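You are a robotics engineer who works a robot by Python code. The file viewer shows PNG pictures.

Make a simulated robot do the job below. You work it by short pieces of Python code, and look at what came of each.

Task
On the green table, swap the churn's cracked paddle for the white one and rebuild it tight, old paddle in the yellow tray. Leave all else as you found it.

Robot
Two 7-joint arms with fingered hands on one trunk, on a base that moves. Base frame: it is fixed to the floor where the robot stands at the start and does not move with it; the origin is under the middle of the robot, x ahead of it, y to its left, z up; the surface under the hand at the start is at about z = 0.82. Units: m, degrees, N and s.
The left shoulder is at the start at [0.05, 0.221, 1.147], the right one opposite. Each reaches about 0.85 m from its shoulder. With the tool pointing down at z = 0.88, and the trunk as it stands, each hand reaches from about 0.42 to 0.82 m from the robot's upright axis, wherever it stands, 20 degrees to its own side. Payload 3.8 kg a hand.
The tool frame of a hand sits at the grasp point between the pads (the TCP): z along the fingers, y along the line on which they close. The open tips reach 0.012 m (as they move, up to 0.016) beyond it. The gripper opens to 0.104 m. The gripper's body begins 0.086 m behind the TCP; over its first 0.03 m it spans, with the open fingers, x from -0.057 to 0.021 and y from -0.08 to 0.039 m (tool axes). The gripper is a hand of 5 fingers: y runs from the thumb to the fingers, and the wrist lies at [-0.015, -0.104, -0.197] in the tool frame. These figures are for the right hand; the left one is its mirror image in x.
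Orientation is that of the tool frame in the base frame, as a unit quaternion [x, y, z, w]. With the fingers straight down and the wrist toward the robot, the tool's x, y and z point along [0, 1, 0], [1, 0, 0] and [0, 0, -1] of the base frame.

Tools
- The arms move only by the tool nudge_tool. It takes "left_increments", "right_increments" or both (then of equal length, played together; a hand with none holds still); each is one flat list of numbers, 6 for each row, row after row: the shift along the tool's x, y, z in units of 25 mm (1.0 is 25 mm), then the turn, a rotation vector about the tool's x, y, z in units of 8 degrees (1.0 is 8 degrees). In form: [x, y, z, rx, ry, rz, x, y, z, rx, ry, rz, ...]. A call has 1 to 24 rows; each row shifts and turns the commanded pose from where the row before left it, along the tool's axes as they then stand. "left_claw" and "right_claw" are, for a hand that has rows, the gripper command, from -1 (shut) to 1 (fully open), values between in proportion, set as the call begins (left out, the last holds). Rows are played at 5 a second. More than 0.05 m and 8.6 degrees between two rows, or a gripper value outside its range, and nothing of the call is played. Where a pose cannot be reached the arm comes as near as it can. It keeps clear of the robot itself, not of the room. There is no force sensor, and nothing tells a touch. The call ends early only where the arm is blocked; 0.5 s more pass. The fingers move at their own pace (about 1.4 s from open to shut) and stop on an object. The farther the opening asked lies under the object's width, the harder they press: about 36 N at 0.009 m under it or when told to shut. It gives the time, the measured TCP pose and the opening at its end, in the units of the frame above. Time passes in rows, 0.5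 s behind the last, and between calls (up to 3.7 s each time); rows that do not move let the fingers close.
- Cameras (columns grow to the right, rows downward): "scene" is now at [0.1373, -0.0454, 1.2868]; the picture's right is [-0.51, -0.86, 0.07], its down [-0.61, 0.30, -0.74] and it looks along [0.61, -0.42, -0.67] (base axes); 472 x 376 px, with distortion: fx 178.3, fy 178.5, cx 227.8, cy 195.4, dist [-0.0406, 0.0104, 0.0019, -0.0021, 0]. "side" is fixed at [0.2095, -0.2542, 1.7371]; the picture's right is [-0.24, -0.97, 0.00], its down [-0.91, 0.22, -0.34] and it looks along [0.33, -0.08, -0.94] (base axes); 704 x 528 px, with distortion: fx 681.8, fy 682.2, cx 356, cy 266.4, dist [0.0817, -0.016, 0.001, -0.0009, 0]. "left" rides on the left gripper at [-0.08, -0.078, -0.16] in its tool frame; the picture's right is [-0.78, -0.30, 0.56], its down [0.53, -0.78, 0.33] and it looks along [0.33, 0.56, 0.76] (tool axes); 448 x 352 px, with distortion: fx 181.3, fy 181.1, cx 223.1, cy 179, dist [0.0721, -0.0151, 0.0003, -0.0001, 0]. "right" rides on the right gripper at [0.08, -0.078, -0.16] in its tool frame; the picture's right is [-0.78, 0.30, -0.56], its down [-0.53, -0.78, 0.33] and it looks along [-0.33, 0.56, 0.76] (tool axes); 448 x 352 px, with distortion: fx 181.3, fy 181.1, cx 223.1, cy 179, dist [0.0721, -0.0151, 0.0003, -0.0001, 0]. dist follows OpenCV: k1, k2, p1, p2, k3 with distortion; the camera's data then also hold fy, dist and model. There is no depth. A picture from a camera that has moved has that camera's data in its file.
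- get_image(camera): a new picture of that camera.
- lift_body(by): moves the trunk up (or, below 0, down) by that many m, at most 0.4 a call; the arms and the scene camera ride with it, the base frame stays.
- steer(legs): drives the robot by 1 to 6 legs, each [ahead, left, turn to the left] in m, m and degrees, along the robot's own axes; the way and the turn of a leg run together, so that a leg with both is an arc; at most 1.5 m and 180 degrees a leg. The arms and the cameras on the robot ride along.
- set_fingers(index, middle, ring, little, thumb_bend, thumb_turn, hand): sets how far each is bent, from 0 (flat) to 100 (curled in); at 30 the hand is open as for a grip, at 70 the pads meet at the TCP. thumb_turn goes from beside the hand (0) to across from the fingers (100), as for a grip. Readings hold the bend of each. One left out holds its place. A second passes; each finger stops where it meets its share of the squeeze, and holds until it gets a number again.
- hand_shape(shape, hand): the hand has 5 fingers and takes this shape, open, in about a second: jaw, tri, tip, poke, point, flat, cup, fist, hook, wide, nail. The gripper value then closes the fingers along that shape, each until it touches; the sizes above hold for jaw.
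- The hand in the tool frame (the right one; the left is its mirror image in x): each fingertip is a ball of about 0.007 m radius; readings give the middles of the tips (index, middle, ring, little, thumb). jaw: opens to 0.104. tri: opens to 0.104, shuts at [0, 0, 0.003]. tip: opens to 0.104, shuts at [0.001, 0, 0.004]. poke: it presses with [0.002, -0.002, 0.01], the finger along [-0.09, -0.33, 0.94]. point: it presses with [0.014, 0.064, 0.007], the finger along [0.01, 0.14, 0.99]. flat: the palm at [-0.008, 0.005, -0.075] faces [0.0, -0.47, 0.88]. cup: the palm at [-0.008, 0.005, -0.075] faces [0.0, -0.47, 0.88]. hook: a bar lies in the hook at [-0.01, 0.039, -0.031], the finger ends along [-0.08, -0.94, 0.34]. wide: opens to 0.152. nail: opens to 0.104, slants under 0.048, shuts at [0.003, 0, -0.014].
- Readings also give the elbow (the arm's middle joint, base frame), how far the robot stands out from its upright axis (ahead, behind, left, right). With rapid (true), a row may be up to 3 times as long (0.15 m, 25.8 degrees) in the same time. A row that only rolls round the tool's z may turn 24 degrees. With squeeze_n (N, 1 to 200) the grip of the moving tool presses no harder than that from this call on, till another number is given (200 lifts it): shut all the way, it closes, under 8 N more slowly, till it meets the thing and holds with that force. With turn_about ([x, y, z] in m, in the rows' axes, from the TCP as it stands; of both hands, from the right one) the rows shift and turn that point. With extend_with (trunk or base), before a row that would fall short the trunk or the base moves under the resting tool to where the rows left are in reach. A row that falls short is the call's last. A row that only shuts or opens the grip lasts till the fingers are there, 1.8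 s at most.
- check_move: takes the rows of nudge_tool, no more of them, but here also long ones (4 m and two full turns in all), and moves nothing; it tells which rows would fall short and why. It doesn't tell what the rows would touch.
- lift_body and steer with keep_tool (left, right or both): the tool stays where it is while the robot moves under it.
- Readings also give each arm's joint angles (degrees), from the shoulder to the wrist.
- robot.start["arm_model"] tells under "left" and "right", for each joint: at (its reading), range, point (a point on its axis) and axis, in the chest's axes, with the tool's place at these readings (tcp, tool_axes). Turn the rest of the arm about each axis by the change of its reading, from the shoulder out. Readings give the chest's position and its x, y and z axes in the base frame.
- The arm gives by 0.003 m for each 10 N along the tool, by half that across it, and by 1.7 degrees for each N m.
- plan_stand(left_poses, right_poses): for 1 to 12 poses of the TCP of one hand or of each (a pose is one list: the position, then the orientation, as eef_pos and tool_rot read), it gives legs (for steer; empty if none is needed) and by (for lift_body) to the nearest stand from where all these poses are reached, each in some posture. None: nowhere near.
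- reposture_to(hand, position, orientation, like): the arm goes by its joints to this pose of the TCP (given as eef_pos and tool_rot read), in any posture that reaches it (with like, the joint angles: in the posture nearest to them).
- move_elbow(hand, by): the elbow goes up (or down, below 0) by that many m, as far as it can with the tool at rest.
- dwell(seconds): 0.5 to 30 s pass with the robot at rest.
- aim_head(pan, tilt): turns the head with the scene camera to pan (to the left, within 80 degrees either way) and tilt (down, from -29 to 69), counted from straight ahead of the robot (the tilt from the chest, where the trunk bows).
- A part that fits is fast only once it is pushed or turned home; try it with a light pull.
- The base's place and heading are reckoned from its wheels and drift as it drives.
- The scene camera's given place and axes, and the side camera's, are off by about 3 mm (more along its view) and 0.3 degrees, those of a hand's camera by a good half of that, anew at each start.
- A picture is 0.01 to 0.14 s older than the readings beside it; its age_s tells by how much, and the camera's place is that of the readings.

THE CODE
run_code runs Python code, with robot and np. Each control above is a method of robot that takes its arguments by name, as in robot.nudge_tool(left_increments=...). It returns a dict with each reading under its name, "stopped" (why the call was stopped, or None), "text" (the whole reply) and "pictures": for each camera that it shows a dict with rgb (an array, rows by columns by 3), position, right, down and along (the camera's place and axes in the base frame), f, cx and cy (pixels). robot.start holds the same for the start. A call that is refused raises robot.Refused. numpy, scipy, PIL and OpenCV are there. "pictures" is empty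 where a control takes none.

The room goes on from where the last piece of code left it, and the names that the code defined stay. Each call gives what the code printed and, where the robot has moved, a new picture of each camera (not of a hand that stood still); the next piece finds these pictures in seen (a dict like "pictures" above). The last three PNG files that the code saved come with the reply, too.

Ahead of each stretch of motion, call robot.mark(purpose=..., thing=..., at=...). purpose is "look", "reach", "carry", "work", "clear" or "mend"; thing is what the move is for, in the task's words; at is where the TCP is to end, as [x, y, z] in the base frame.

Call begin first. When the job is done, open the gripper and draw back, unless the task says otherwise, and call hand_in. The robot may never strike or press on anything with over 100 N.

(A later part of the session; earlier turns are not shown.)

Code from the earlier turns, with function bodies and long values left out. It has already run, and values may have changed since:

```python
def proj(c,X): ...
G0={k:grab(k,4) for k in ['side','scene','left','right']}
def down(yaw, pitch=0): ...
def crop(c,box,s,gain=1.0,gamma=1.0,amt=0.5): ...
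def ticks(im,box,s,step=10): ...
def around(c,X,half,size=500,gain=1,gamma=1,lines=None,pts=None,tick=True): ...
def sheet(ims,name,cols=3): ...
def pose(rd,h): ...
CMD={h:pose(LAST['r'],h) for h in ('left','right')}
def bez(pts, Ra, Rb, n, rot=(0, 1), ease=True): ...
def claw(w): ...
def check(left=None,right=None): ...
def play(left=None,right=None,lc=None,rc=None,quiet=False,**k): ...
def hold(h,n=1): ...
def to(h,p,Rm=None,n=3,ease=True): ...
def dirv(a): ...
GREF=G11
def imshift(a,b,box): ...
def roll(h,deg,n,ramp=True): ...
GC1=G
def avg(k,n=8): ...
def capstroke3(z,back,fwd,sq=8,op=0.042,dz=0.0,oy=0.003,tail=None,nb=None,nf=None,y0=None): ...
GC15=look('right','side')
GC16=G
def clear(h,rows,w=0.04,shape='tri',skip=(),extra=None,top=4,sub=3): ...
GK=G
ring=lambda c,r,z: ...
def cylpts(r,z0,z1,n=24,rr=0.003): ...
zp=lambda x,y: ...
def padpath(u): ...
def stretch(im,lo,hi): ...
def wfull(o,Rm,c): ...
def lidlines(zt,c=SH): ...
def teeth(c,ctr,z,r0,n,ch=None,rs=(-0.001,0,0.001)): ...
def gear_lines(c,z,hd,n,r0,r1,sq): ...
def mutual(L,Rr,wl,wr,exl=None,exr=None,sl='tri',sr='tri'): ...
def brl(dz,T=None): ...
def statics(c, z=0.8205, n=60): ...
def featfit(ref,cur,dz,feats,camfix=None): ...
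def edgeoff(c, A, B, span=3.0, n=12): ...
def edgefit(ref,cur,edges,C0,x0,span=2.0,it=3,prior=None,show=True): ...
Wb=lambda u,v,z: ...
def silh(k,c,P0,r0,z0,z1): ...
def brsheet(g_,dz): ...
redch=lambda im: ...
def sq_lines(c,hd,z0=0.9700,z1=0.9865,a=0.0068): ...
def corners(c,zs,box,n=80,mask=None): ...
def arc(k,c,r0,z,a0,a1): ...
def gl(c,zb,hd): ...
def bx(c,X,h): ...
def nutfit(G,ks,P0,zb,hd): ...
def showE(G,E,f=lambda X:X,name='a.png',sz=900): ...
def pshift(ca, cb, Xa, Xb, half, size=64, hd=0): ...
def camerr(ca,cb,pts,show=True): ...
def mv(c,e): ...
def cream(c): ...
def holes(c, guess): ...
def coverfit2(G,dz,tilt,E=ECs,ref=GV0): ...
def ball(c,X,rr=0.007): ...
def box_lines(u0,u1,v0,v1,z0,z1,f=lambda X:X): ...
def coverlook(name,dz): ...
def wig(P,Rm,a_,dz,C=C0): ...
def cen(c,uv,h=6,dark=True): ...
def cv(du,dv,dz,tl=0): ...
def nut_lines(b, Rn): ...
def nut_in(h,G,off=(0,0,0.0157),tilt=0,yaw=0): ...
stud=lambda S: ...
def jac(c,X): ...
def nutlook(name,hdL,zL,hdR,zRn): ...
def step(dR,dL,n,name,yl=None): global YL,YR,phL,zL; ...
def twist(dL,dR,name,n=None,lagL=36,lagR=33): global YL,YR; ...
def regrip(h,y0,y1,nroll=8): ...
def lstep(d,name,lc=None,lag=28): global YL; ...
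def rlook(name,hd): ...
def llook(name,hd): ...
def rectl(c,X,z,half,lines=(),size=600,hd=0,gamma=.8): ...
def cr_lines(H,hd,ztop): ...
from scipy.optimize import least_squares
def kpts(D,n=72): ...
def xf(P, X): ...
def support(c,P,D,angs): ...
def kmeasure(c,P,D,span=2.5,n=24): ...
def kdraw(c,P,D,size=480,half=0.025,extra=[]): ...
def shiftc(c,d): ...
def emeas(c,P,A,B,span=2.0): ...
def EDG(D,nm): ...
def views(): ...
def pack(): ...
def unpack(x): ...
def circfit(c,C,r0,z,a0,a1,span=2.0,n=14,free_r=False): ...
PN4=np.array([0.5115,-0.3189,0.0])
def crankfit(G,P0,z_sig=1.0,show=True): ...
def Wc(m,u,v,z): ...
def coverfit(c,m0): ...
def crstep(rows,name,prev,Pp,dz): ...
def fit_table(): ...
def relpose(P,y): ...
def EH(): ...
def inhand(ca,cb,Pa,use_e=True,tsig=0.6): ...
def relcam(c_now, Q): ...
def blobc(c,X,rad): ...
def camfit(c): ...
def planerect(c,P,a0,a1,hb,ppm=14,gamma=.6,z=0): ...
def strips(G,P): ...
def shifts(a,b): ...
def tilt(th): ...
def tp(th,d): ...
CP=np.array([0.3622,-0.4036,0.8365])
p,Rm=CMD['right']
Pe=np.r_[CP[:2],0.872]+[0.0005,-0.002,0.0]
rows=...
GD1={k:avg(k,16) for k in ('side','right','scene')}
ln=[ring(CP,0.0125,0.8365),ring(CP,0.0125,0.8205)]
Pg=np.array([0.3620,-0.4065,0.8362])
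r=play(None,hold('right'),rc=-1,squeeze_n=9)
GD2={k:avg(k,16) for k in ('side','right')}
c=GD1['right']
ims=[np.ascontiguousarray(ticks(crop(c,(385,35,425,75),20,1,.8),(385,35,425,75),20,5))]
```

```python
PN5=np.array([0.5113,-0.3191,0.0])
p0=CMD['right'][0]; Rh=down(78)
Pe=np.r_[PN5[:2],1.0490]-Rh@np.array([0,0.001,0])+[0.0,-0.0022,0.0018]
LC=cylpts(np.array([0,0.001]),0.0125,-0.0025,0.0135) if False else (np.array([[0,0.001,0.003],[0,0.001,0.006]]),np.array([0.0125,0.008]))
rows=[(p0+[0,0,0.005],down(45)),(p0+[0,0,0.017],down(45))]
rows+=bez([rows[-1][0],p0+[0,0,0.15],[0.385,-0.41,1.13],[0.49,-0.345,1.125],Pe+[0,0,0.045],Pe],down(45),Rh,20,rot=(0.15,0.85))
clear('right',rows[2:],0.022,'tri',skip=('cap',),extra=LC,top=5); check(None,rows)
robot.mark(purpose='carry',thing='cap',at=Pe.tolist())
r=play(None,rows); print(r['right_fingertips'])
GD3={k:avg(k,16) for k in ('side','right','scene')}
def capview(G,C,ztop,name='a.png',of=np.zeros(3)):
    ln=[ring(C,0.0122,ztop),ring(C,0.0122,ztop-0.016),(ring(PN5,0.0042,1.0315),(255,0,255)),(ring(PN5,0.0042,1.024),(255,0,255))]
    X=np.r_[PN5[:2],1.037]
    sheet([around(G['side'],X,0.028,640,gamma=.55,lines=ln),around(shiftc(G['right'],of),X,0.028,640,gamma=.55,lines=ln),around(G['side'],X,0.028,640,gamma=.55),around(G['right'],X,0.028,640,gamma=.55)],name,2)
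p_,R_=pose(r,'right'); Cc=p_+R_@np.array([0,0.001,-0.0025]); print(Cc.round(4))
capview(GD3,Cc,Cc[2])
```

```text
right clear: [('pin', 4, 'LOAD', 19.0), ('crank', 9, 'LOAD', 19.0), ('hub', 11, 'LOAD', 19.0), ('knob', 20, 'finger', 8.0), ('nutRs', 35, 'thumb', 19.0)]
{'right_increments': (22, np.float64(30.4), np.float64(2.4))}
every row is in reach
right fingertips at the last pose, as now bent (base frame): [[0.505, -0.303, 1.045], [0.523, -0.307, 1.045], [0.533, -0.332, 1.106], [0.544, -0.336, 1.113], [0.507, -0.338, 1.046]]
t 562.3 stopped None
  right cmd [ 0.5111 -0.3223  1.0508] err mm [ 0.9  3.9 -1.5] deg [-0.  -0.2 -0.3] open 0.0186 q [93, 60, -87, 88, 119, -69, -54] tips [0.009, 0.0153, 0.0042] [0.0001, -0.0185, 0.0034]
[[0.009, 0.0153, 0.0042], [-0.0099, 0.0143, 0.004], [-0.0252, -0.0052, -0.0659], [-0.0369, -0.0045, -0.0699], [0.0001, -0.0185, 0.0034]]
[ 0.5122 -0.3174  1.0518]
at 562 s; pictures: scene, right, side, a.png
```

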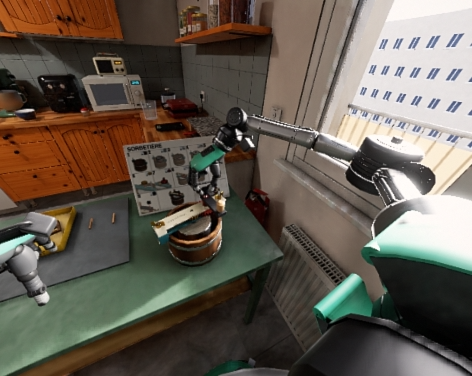

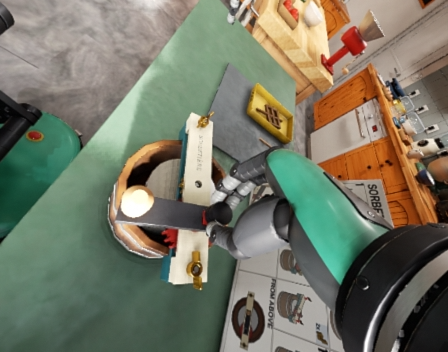

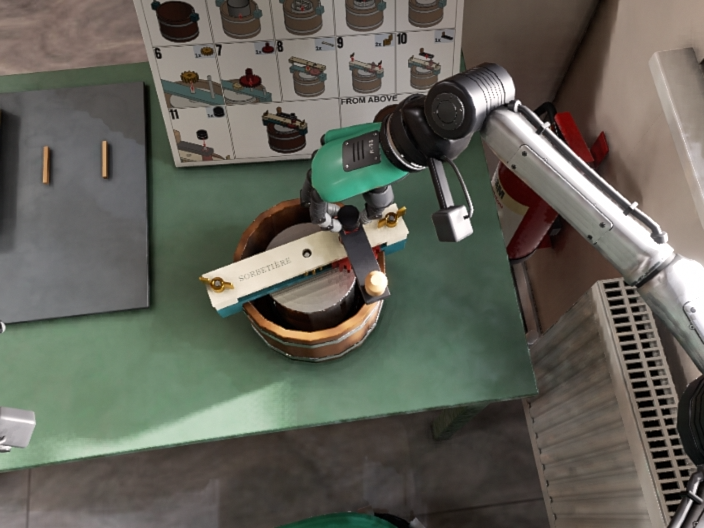

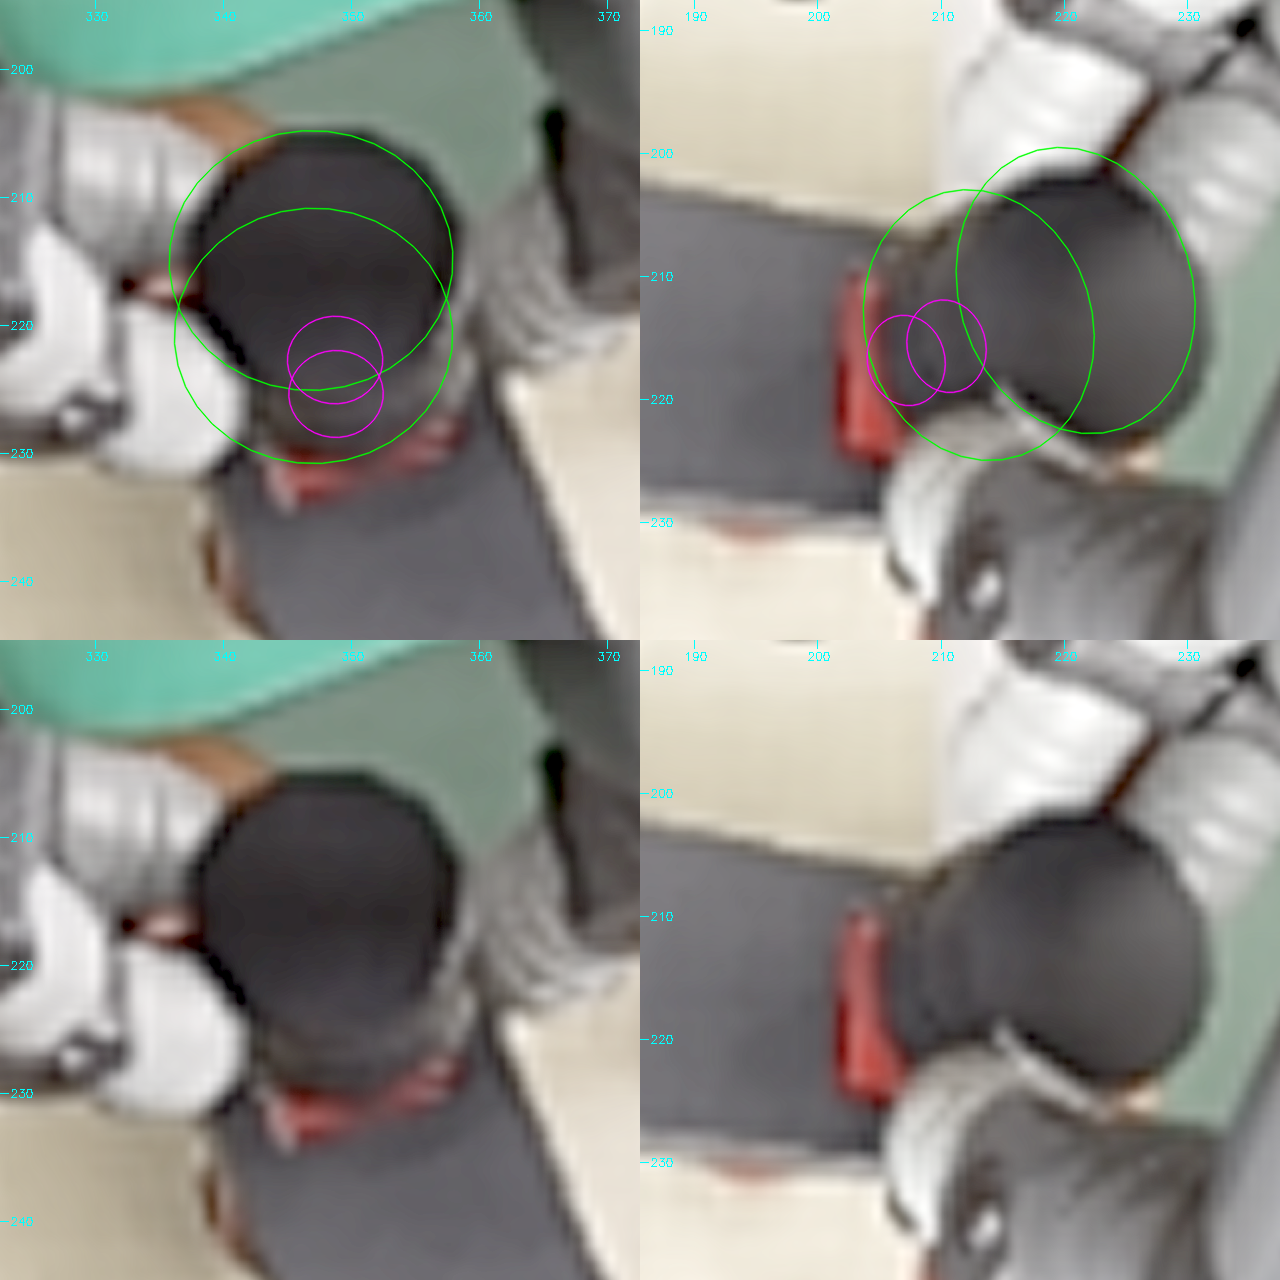

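```python
def capfit(G,C0,ztop,of=None,hc=0.016,show=True):
    cs,cr=G['side'],G['right']
    if of is None: of=camfit(cr)
    cr=shiftc(cr,of); ya=np.degrees(np.arctan2(CMD['right'][1][1,1],CMD['right'][1][0,1]))
    arcs=[(cs,0,np.arange(-70,60,15)),(cs,1,np.array([165,180,195,210])),(cr,0,ya+np.arange(-135,30,15)),(cr,1,ya+np.array([95,110,125,140]))]
    x=np.r_[np.array(C0[:2])*1e3,ztop*1e3,12.0,hc*1e3]; x0=x.copy()
    pt=lambda x,k,a:np.r_[x[:2],x[2]-k*x[4]]/1e3+x[3]/1e3*dirv(a)
    for it in range(4):
        ob=[]
        for c,k,an in arcs:
            for a in an:
                o,st,m,nn=edgeoff(c,pt(x,k,a-7),pt(x,k,a+7),2.2 if it==0 else 1.2,4); ob.append((c,k,a,nn,proj(c,pt(x,k,a))[0]@nn+o))
        o=least_squares(lambda y:np.r_[[proj(c,pt(y,k,a))[0]@nn-v for c,k,a,nn,v in ob],(y-x0)/[3,3,1.5,.5,1.5]*.25],x,loss='soft_l1',f_scale=.2); x=o.x
    print('cap',x.round(2),'minus pin',(x[:2]-PN5[:2]*1e3).round(2),'rms',o.fun[:-5].std().round(2))
    if show: capview(G,x[:2]/1e3,x[2]/1e3,of=of)
    return x
xc=capfit(GD3,[0.5118,-0.3185],1.0518)
```

```text
cam [-2.42 -0.51  2.58  0.29] [-0.63  0.02 -0.25  0.04 -0.48 -0.04 -0.3   0.21]
cap [ 511.38 -318.91 1054.52   11.96   17.73] minus pin [0.08 0.19] rms 0.32
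at 562 s; pictures: a.png
```

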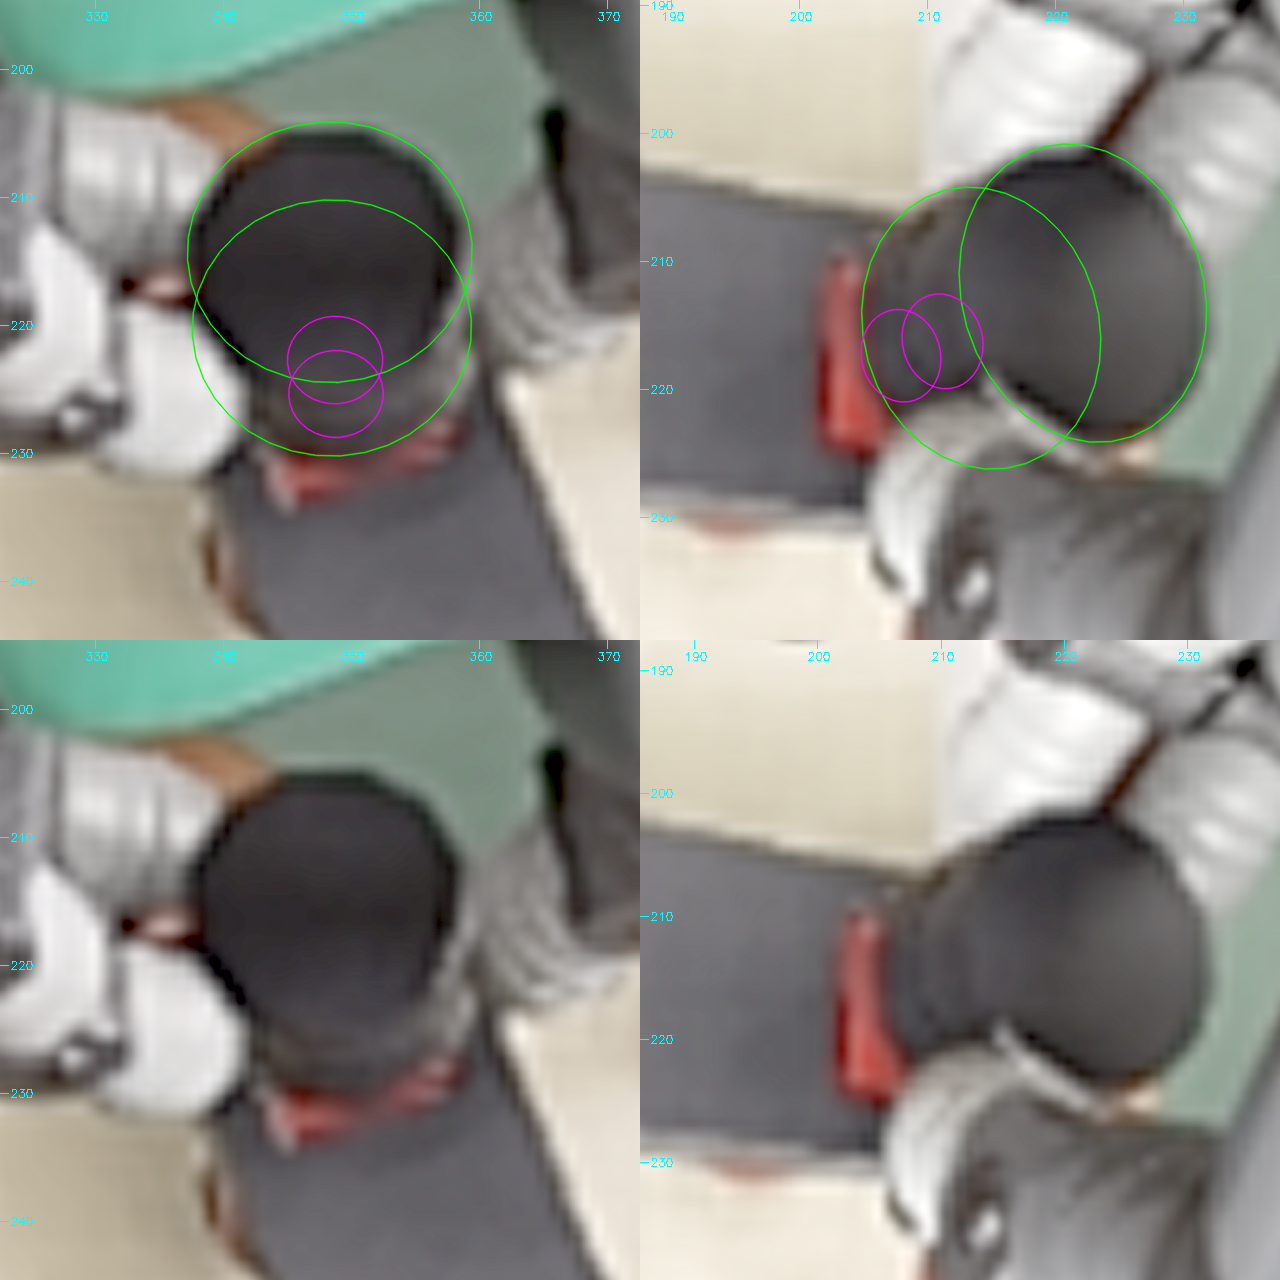

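```python
p,Rm=CMD['right']
r=play(None,[(p+[0,-0.0002,-z],Rm) for z in (0.0015,0.004,0.006,0.0075,0.0088)]); print(r['right_fingertips'])
GD4={k:avg(k,16) for k in ('side','right')}
for k,b in (('right',(212,200,234,225)),('side',(338,203,360,216))):
    try: print(k,imshift(GD3[k]['rgb'],GD4[k]['rgb'],b))
    except Exception: print('fail')
xc=capfit(GD4,[0.5113,-0.3190],1.0457)
```

```text
t 563.5 stopped None
  right cmd [ 0.5111 -0.3225  1.042 ] err mm [0.7 2.1 1.2] deg [-0.  -0.3 -0.3] open 0.0187 q [92, 60, -87, 88, 118, -68, -54] tips [0.009, 0.0153, 0.0042] [0.0001, -0.0185, 0.0034]
[[0.009, 0.0153, 0.0042], [-0.0099, 0.0143, 0.004], [-0.0252, -0.0052, -0.0659], [-0.0369, -0.0045, -0.0699], [0.0001, -0.0185, 0.0034]]
right (array([0.27, 0.22], dtype=float32), 0.979)
side (array([0.3 , 2.27], dtype=float32), 0.971)
cam [-0.27 -0.92  2.34  0.18] [-0.02 -0.13 -0.01  0.45 -0.53  0.13 -0.15  0.6 ]
cap [ 510.99 -319.39 1049.15   12.12   17.25] minus pin [-0.31 -0.29] rms 0.35
at 563 s; pictures: scene, right, side, a.png
```

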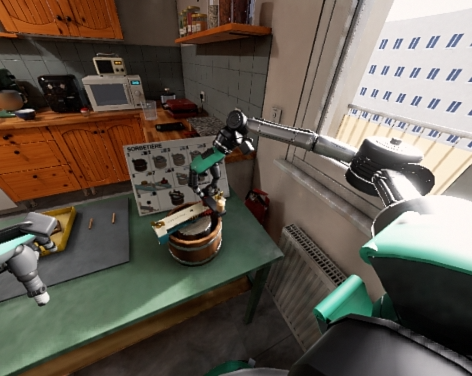

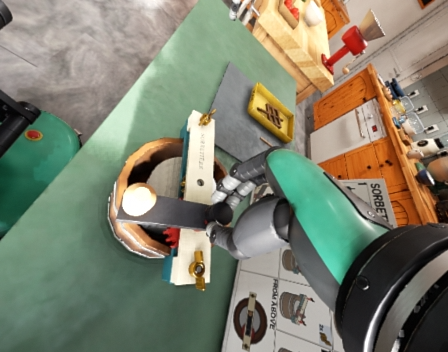

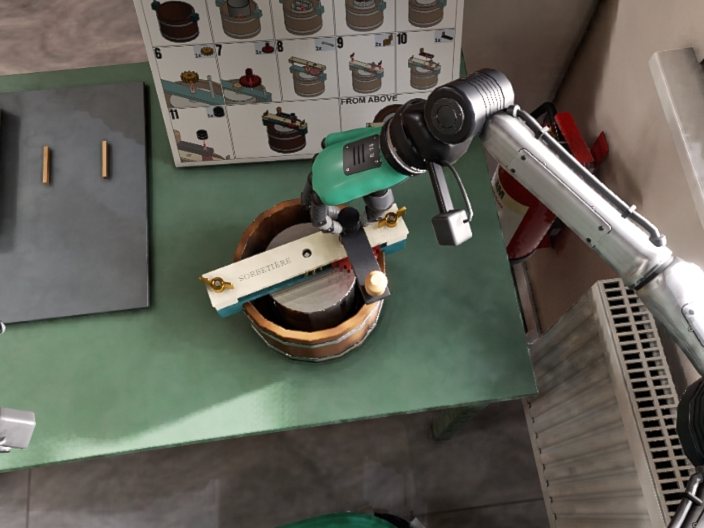

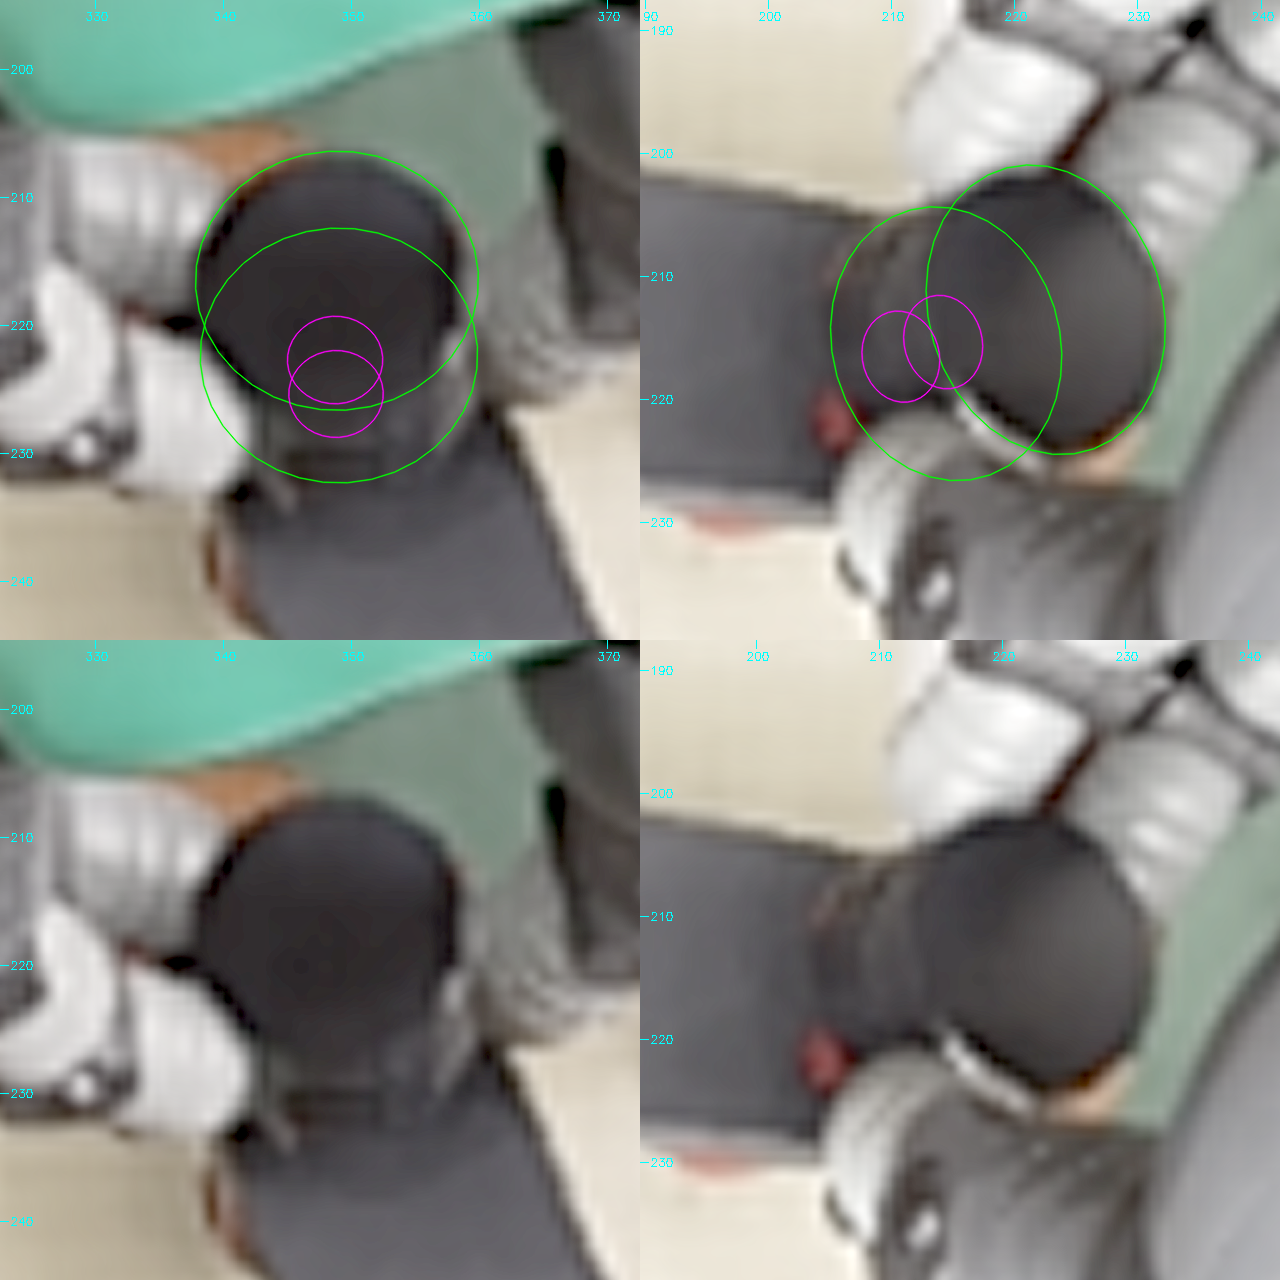

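```python
def intool(c,X,of=np.zeros(3)):
    Rt=CMD['right'][1]; return Rt.T@(X-np.array(c['position'])-of)+[0.08,-0.078,-0.16]
print(intool(GD3['right'],np.array([511.38,-318.91,1054.52])/1e3,np.array([-2.42,-0.51,2.58])/1e3).round(4))
print(intool(GD4['right'],xc[:3]/1e3,np.array([-0.27,-0.92,2.34])/1e3).round(4))
for g in (GD3,GD4): print('TCP by camera',(np.array(g['right']['position'])-CMD['right'][1]@[0.08,-0.078,-0.16]).round(4))
print(CMD['right'][0])
sheet([around(g['side'],np.r_[PN5[:2],1.037],0.028,480,gamma=.55) for g in (G0,GC15,GC16,GD4)]+[np.ascontiguousarray(ticks(crop(g['right'],(190,185,250,245),8,1,.55),(190,185,250,245),8,10)) for g in (GC1,GC15,GC16,GD4)],'a.png',4)
```

```text
[-0.0025  0.0003 -0.0028]
[-0.0029 -0.0001 -0.005 ]
TCP by camera [ 0.5112 -0.3182  1.0491]
TCP by camera [ 0.5084 -0.3178  1.0418]
[ 0.51109209 -0.32247815  1.042     ]
at 563 s; pictures: a.png
```

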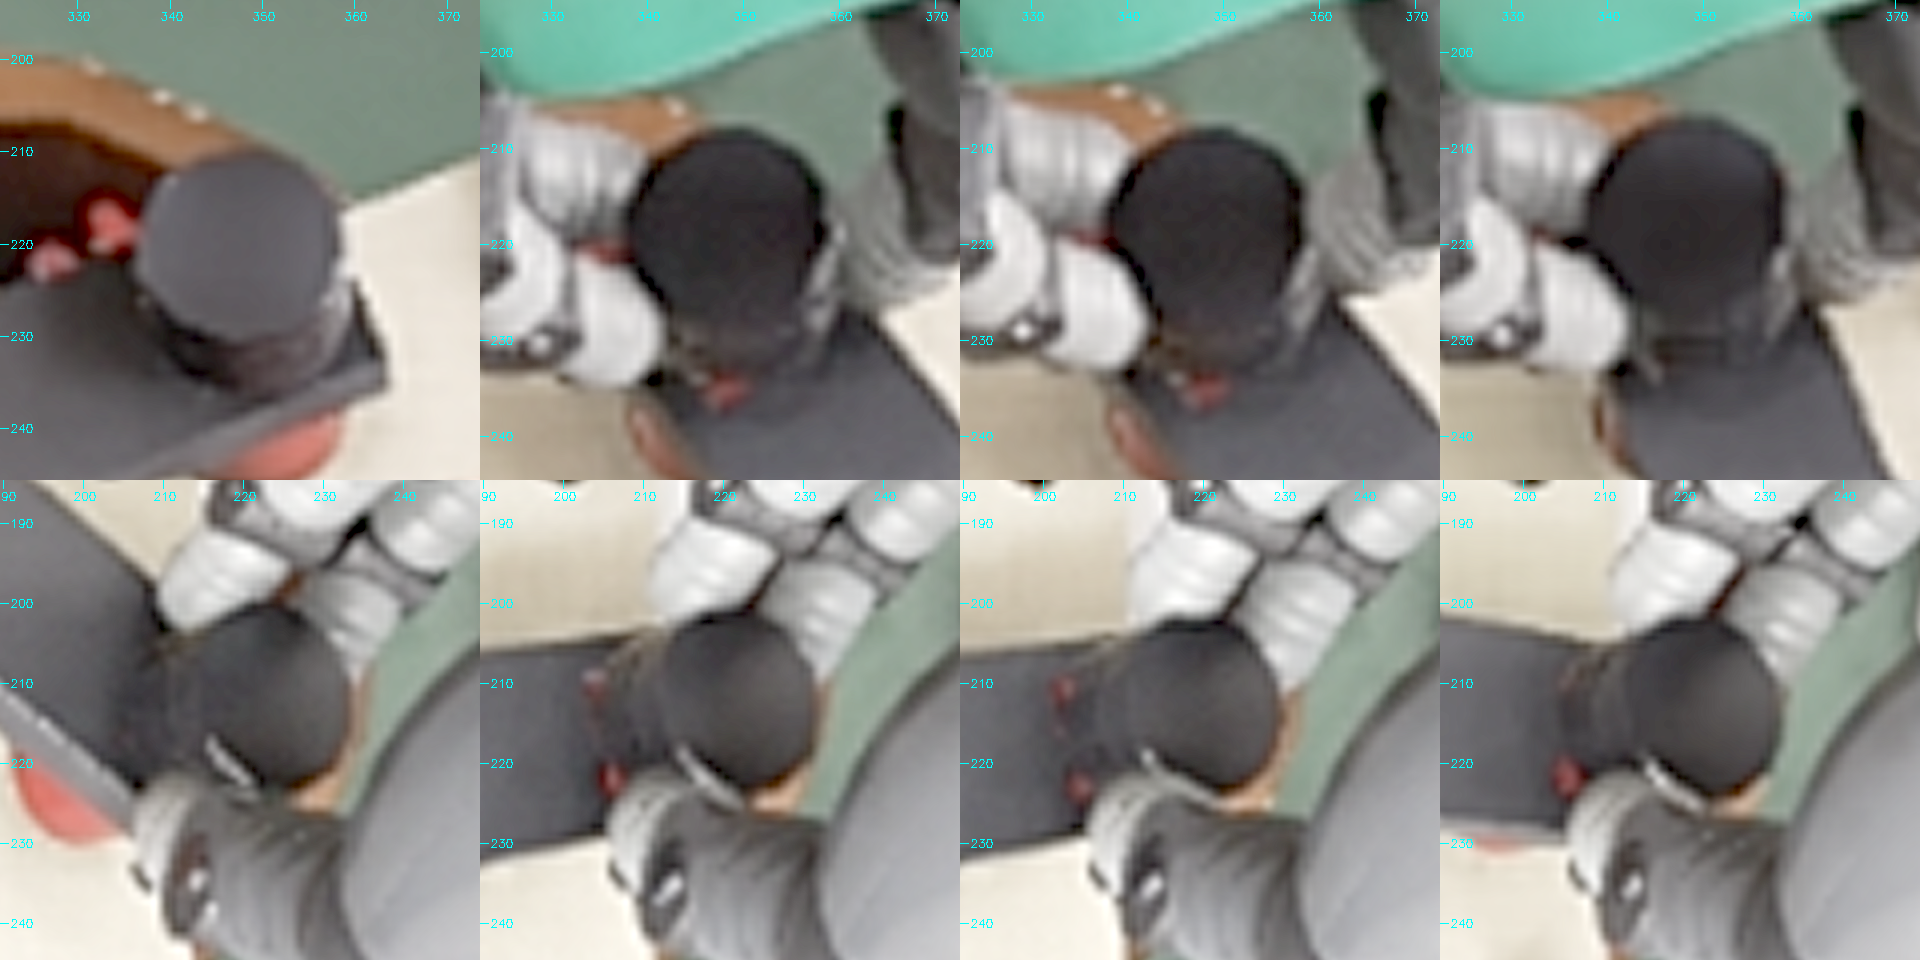

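```python
robot.mark(purpose='work',thing='cap',at=[0.5112,-0.3192,1.040])
p,Rm=CMD['right']; piv=p+Rm@np.array([0,0.0005,0])
rr=roll('right',-176,13); n=len(rr)
rows=[(piv-R_@np.array([0,0.0005,0])+[0,0,0.0006*min(1,(i+1)/3)-0.0005*(i+1)/n],R_) for i,(_,R_) in enumerate(rr)]
r=play(None,rows); print(r['right_fingertips'])
GD5={k:avg(k,12) for k in ('right',)}
p2,R2=CMD['right']
r=play(None,[(p2+[0,0,z],R2) for z in (0.0022,0.0045)]); print(r['right_fingertips'])
GD6={k:avg(k,12) for k in ('right','scene')}
sheet([np.ascontiguousarray(ticks(crop(g['right'],(180,175,260,255),8,1,.55),(180,175,260,255),8,10)) for g in (GD4,GD5,GD6)],'a.png',3)
for b in ((212,200,234,225),(150,215,200,260),(160,150,200,190)):
    try: print(imshift(GD5['right']['rgb'],GD6['right']['rgb'],b))
    except Exception: print('fail')
```

```text
t 566.4 stopped None
  right cmd [ 0.5113 -0.3215  1.0421] err mm [-0.3  2.1  0.2] deg [-0.2 -0.6 -0. ] open 0.0187 q [110, 32, -111, 87, 85, -111, 148] tips [0.0085, 0.0158, 0.0043] [0.0011, -0.0185, 0.003]
[[0.0085, 0.0158, 0.0043], [-0.0099, 0.0143, 0.004], [-0.0252, -0.0052, -0.0659], [-0.0369, -0.0045, -0.0699], [0.0011, -0.0185, 0.003]]
t 567.2 stopped None
  right cmd [ 0.5113 -0.3215  1.0466] err mm [ 0.1  1.9 -3.6] deg [-0.1 -0.4 -0. ] open 0.0185 q [112, 31, -114, 87, 87, -109, 148] tips [0.0085, 0.0158, 0.0043] [0.0011, -0.0185, 0.003]
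[[0.0085, 0.0158, 0.0043], [-0.0099, 0.0143, 0.004], [-0.0252, -0.0052, -0.0659], [-0.0369, -0.0045, -0.0699], [0.0011, -0.0185, 0.003]]
(array([-0.54,  0.26], dtype=float32), 0.965)
(array([-0.74,  0.15], dtype=float32), 0.997)
(array([-1.09,  0.05], dtype=float32), 0.996)
at 567 s; pictures: scene, right, side, a.png
```

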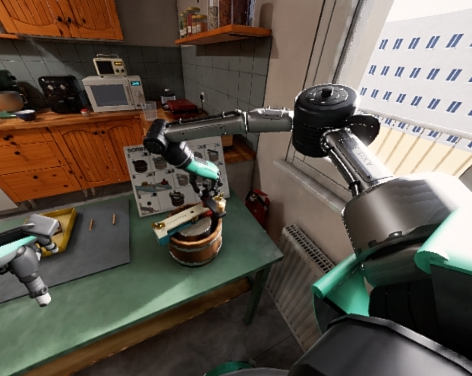

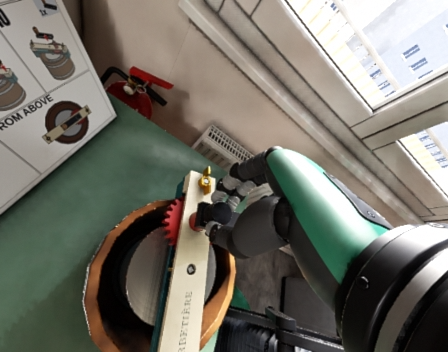

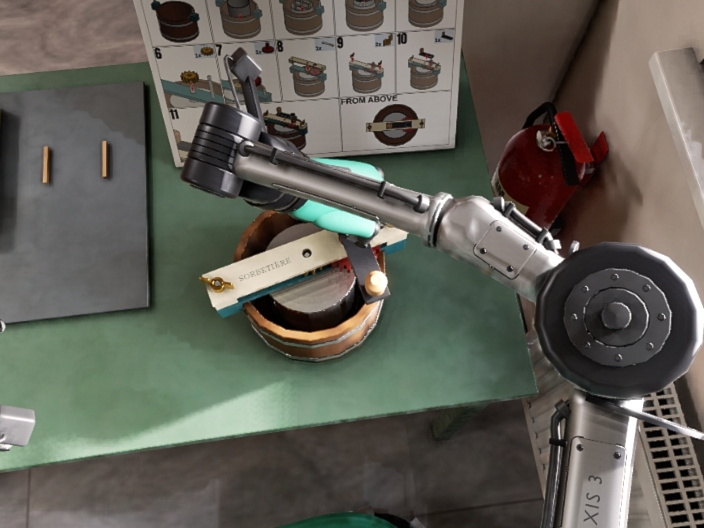

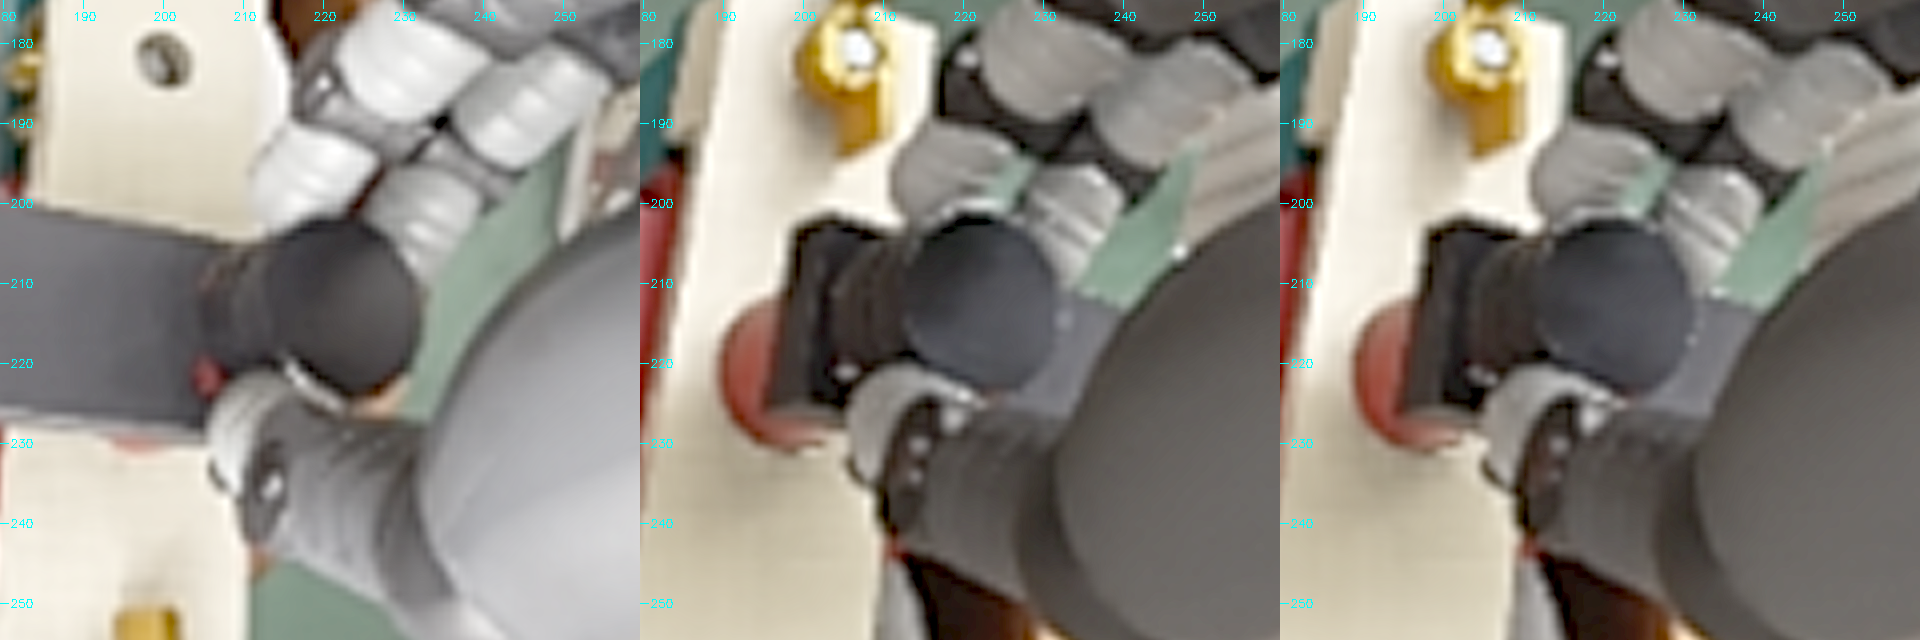

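```python
CAP=np.array([0.5112,-0.3217,0.0])
r=capstroke3(1.0437,294,-294,sq=10,op=0.040,dz=-0.0008,oy=0)
r=capstroke3(1.0429,294,-294,sq=10,op=0.040,dz=-0.0008,oy=0)
GD7={k:avg(k,12) for k in ('right','scene','side')}
sheet([np.ascontiguousarray(ticks(crop(g['right'],(180,175,260,255),8,1,.55),(180,175,260,255),8,10)) for g in (GD5,GD7)],'a.png',3)
```

```text
back err [ 0.2  2.  -1. ] grip [ 0.7  2.  -1.1] [0.0089, 0.0157, 0.0047] [-0.0089, 0.0155, 0.0043] [-0.0002, -0.0191, 0.003] 572.6
t 576.9 stopped None
  right cmd [ 0.5112 -0.3217  1.0429] err mm [ 0.   1.8 -0.5] deg [-0.  -0.2 -0.3] open 0.0173 q [114, 30, -118, 86, 90, -106, 148] tips [0.0089, 0.0157, 0.0047] [0.0009, -0.0172, 0.0036]
[[0.0089, 0.0157, 0.0047], [-0.0089, 0.0155, 0.0043], [-0.0251, -0.0041, -0.0661], [-0.0369, -0.0056, -0.0714], [0.0009, -0.0172, 0.0036]]
back err [-0.7  3.9 -0.9] grip [-0.7  3.8 -0.9] [0.0089, 0.0158, 0.0044] [-0.0082, 0.0164, 0.0042] [0.0002, -0.0194, 0.0032] 583.2
t 587.4 stopped None
  right cmd [ 0.5112 -0.3217  1.0421] err mm [-1.2  1.5  0.2] deg [-0.  -0.2 -0.3] open 0.0179 q [116, 29, -119, 87, 91, -106, 148] tips [0.0089, 0.0158, 0.0044] [-0.0006, -0.0182, 0.0032]
[[0.0089, 0.0158, 0.0044], [-0.0089, 0.0138, 0.0027], [-0.0255, -0.0051, -0.0666], [-0.0371, -0.0052, -0.0712], [-0.0006, -0.0182, 0.0032]]
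at 587 s; pictures: scene, side, a.png
```

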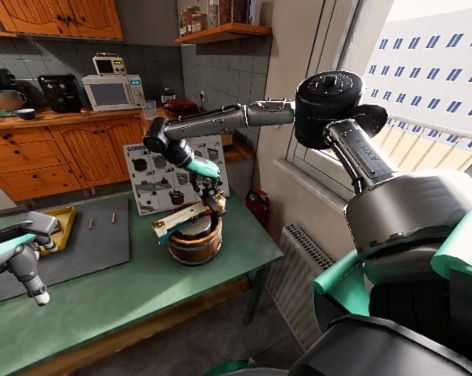

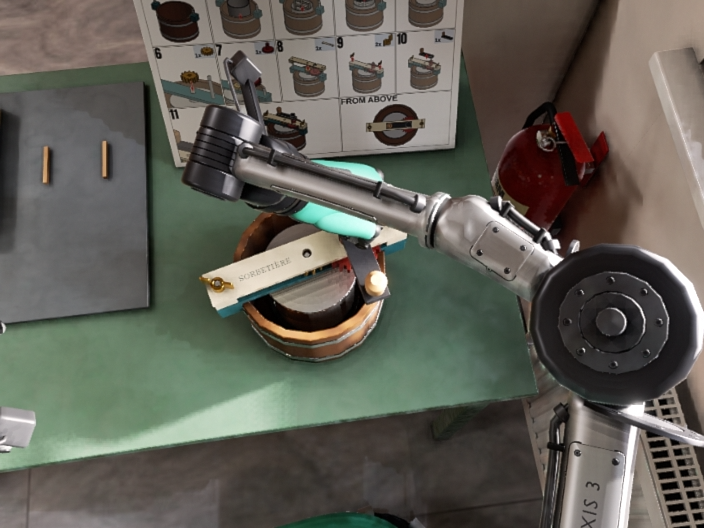

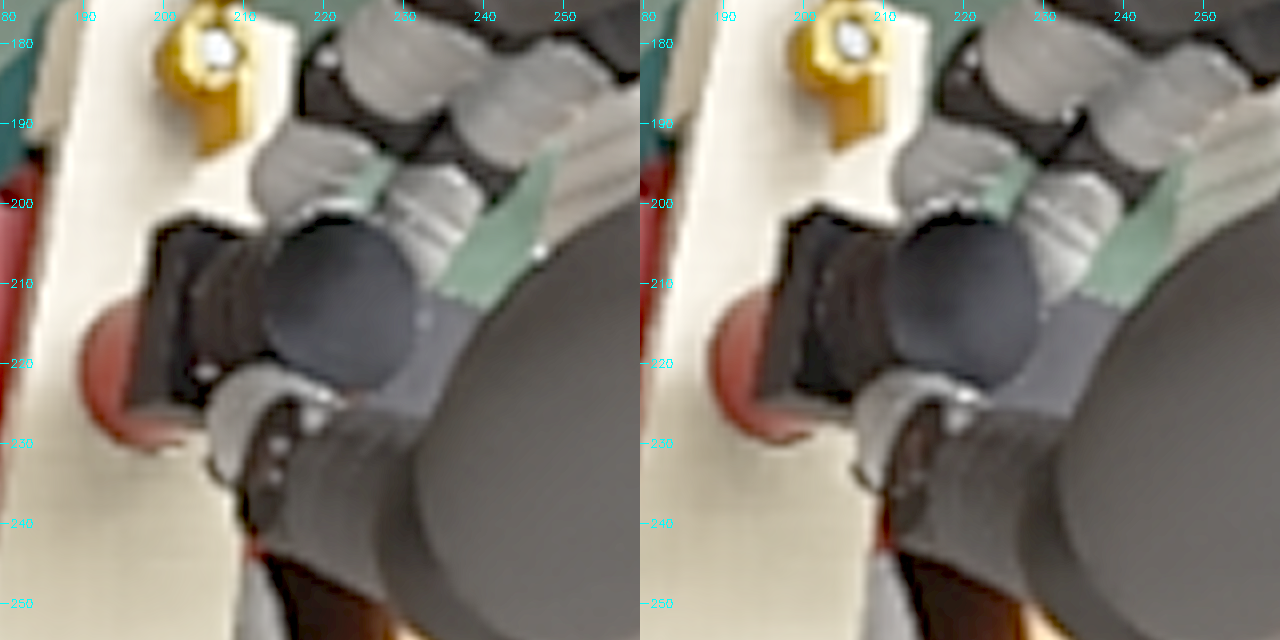

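```python
r=capstroke3(1.0393,294,-294,sq=10,op=0.040,dz=-0.0008,oy=0)
r=capstroke3(1.0385,294,-294,sq=10,op=0.040,dz=-0.0008,oy=0)
GD8={k:avg(k,12) for k in ('right','scene','side')}
sheet([np.ascontiguousarray(ticks(crop(g['right'],(180,175,260,255),8,1,.55),(180,175,260,255),8,10)) for g in (GD5,GD7,GD8)],'a.png',3)
```

```text
back err [0.1 0.2 1. ] grip [-0.1  0.5  0.6] [0.0087, 0.014, 0.0041] [-0.0086, 0.0152, 0.0031] [0.0011, -0.0195, 0.0027] 592.5
t 596.9 stopped None
  right cmd [ 0.5112 -0.3217  1.0385] err mm [0.7 2.4 1.4] deg [-0.1 -0.4 -0.4] open 0.0166 q [114, 30, -117, 86, 90, -107, 148] tips [0.0086, 0.014, 0.0049] [0.0017, -0.0174, 0.0032]
[[0.0086, 0.014, 0.0049], [-0.0096, 0.0147, 0.0045], [-0.0256, -0.0052, -0.0646], [-0.0367, -0.0048, -0.0707], [0.0017, -0.0174, 0.0032]]
back err [-1.9  2.1 -0.5] grip [-1.2  3.3  1.6] [0.0083, 0.0153, 0.0039] [-0.0087, 0.0137, 0.0041] [0.0006, -0.0188, 0.0027] 604.4
t 608.7 stopped None
  right cmd [ 0.5112 -0.3217  1.0377] err mm [-0.6  2.4  1. ] deg [-0.  -0.2 -0. ] open 0.0164 q [114, 30, -118, 87, 90, -106, 148] tips [0.0098, 0.0154, 0.004] [0.0002, -0.0181, 0.0038]
[[0.0098, 0.0154, 0.004], [-0.0093, 0.0145, 0.0027], [-0.0252, -0.0041, -0.0655], [-0.0366, -0.0047, -0.07], [0.0002, -0.0181, 0.0038]]
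at 609 s; pictures: scene, side, a.png
```

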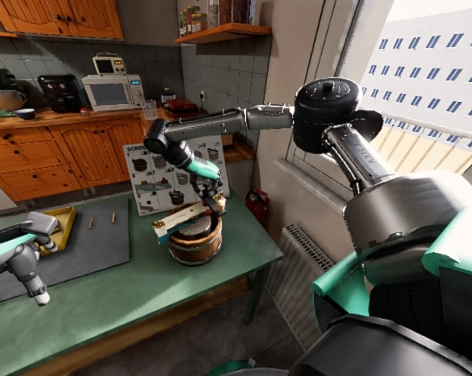

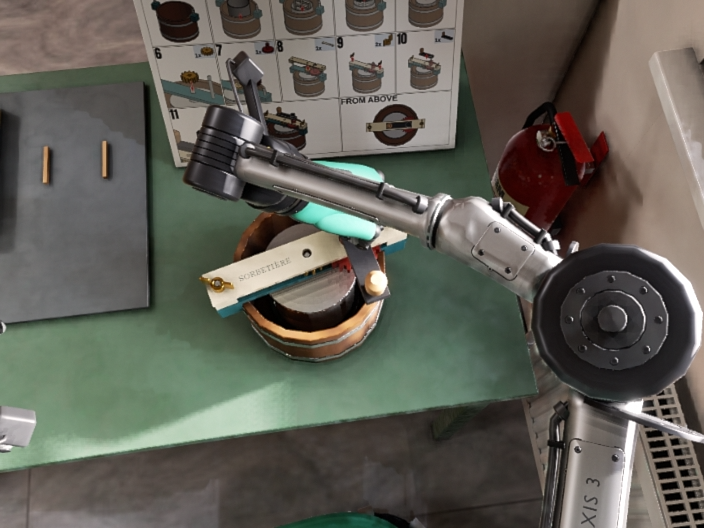

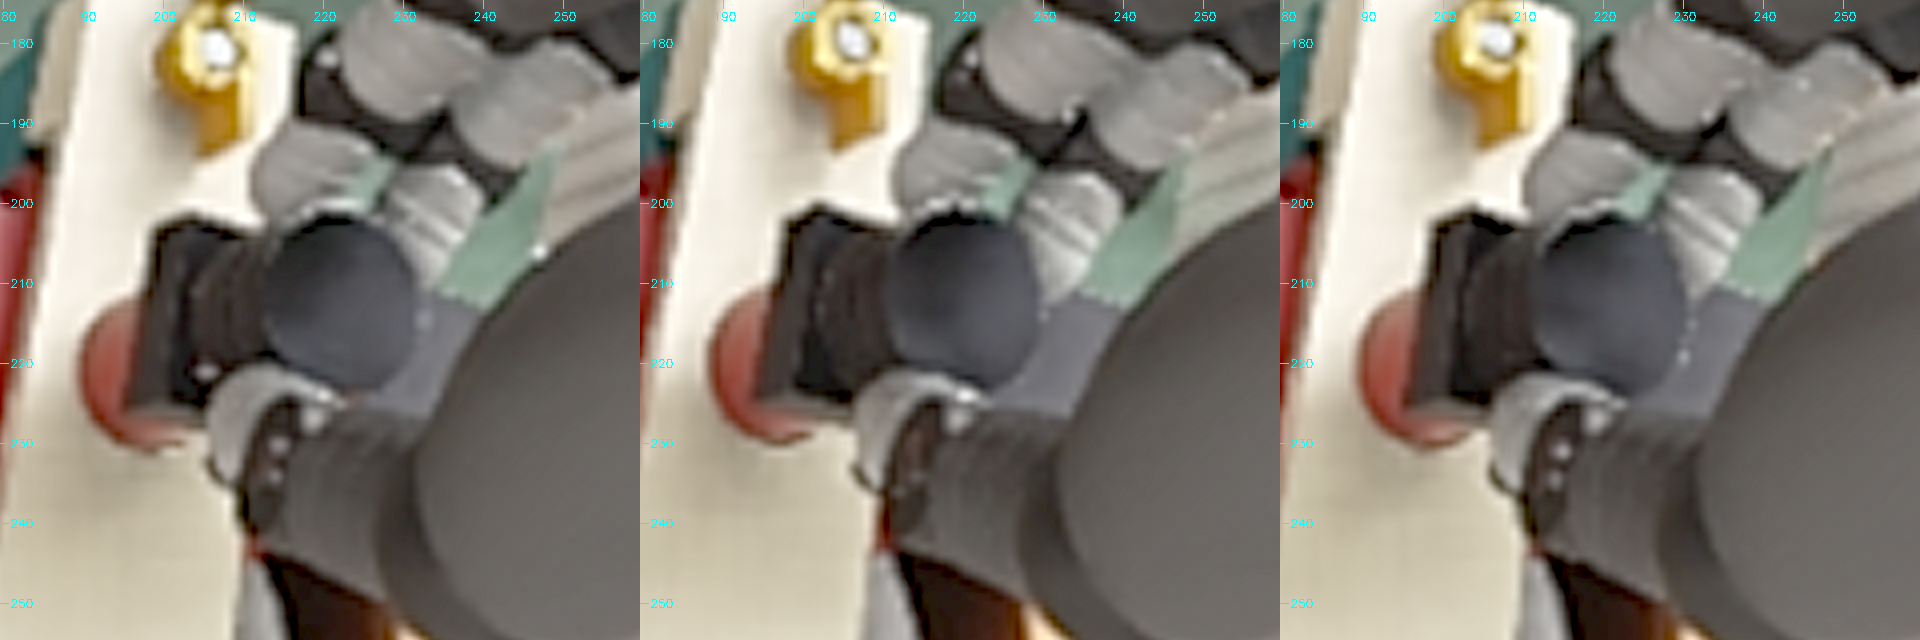

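```python
P=np.r_[CAP[:2],1.0372]
rows=to('right',P,None,1)+[(P,R_) for _,R_ in roll('right',176,10)]
r=play(None,rows,rc=claw(0.040))
GD9={k:avg(k,16) for k in ('side','right')}
def toprow(c):
    # far edge and side edges of the cap's top in the side view
    return circfit(c,PN5,0.012,1.0415,-75,60,span=3.0)
print('now',toprow(GD9['side']),'thread start',toprow(GD4['side']),'G0',toprow(G0['side']),'GREF',toprow(GREF['side']))
ln=[ring(PN5,0.012,1.0415)]
sheet([around(g['side'],np.r_[PN5[:2],1.037],0.025,600,gamma=.55,lines=ln) for g in (G0,GD4,GD9)]+[np.ascontiguousarray(ticks(crop(g['right'],(190,185,250,245),10,1,.55),(190,185,250,245),10,10)) for g in (GC1,GD4,GD9)],'a.png',3)
```

```text
t 612.4 stopped None
  right cmd [ 0.5112 -0.3217  1.0372] err mm [-1.3  1.6  2.5] deg [-0.  -0.3  0.3] open 0.039 q [105, 59, -104, 88, 127, -64, -59] tips [0.0081, 0.0269, 0.0035] [-0.0002, -0.028, 0.0028]
now (array([ 0.51238, -0.31913]), np.float64(0.012), np.float64(0.35)) thread start (array([ 0.51449, -0.31979]), np.float64(0.012), np.float64(0.1)) G0 (array([ 0.51144, -0.31855]), np.float64(0.012), np.float64(0.24)) GREF (array([ 0.51159, -0.31765]), np.float64(0.012), np.float64(0.24))
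at 612 s; pictures: scene, right, side, a.png
```

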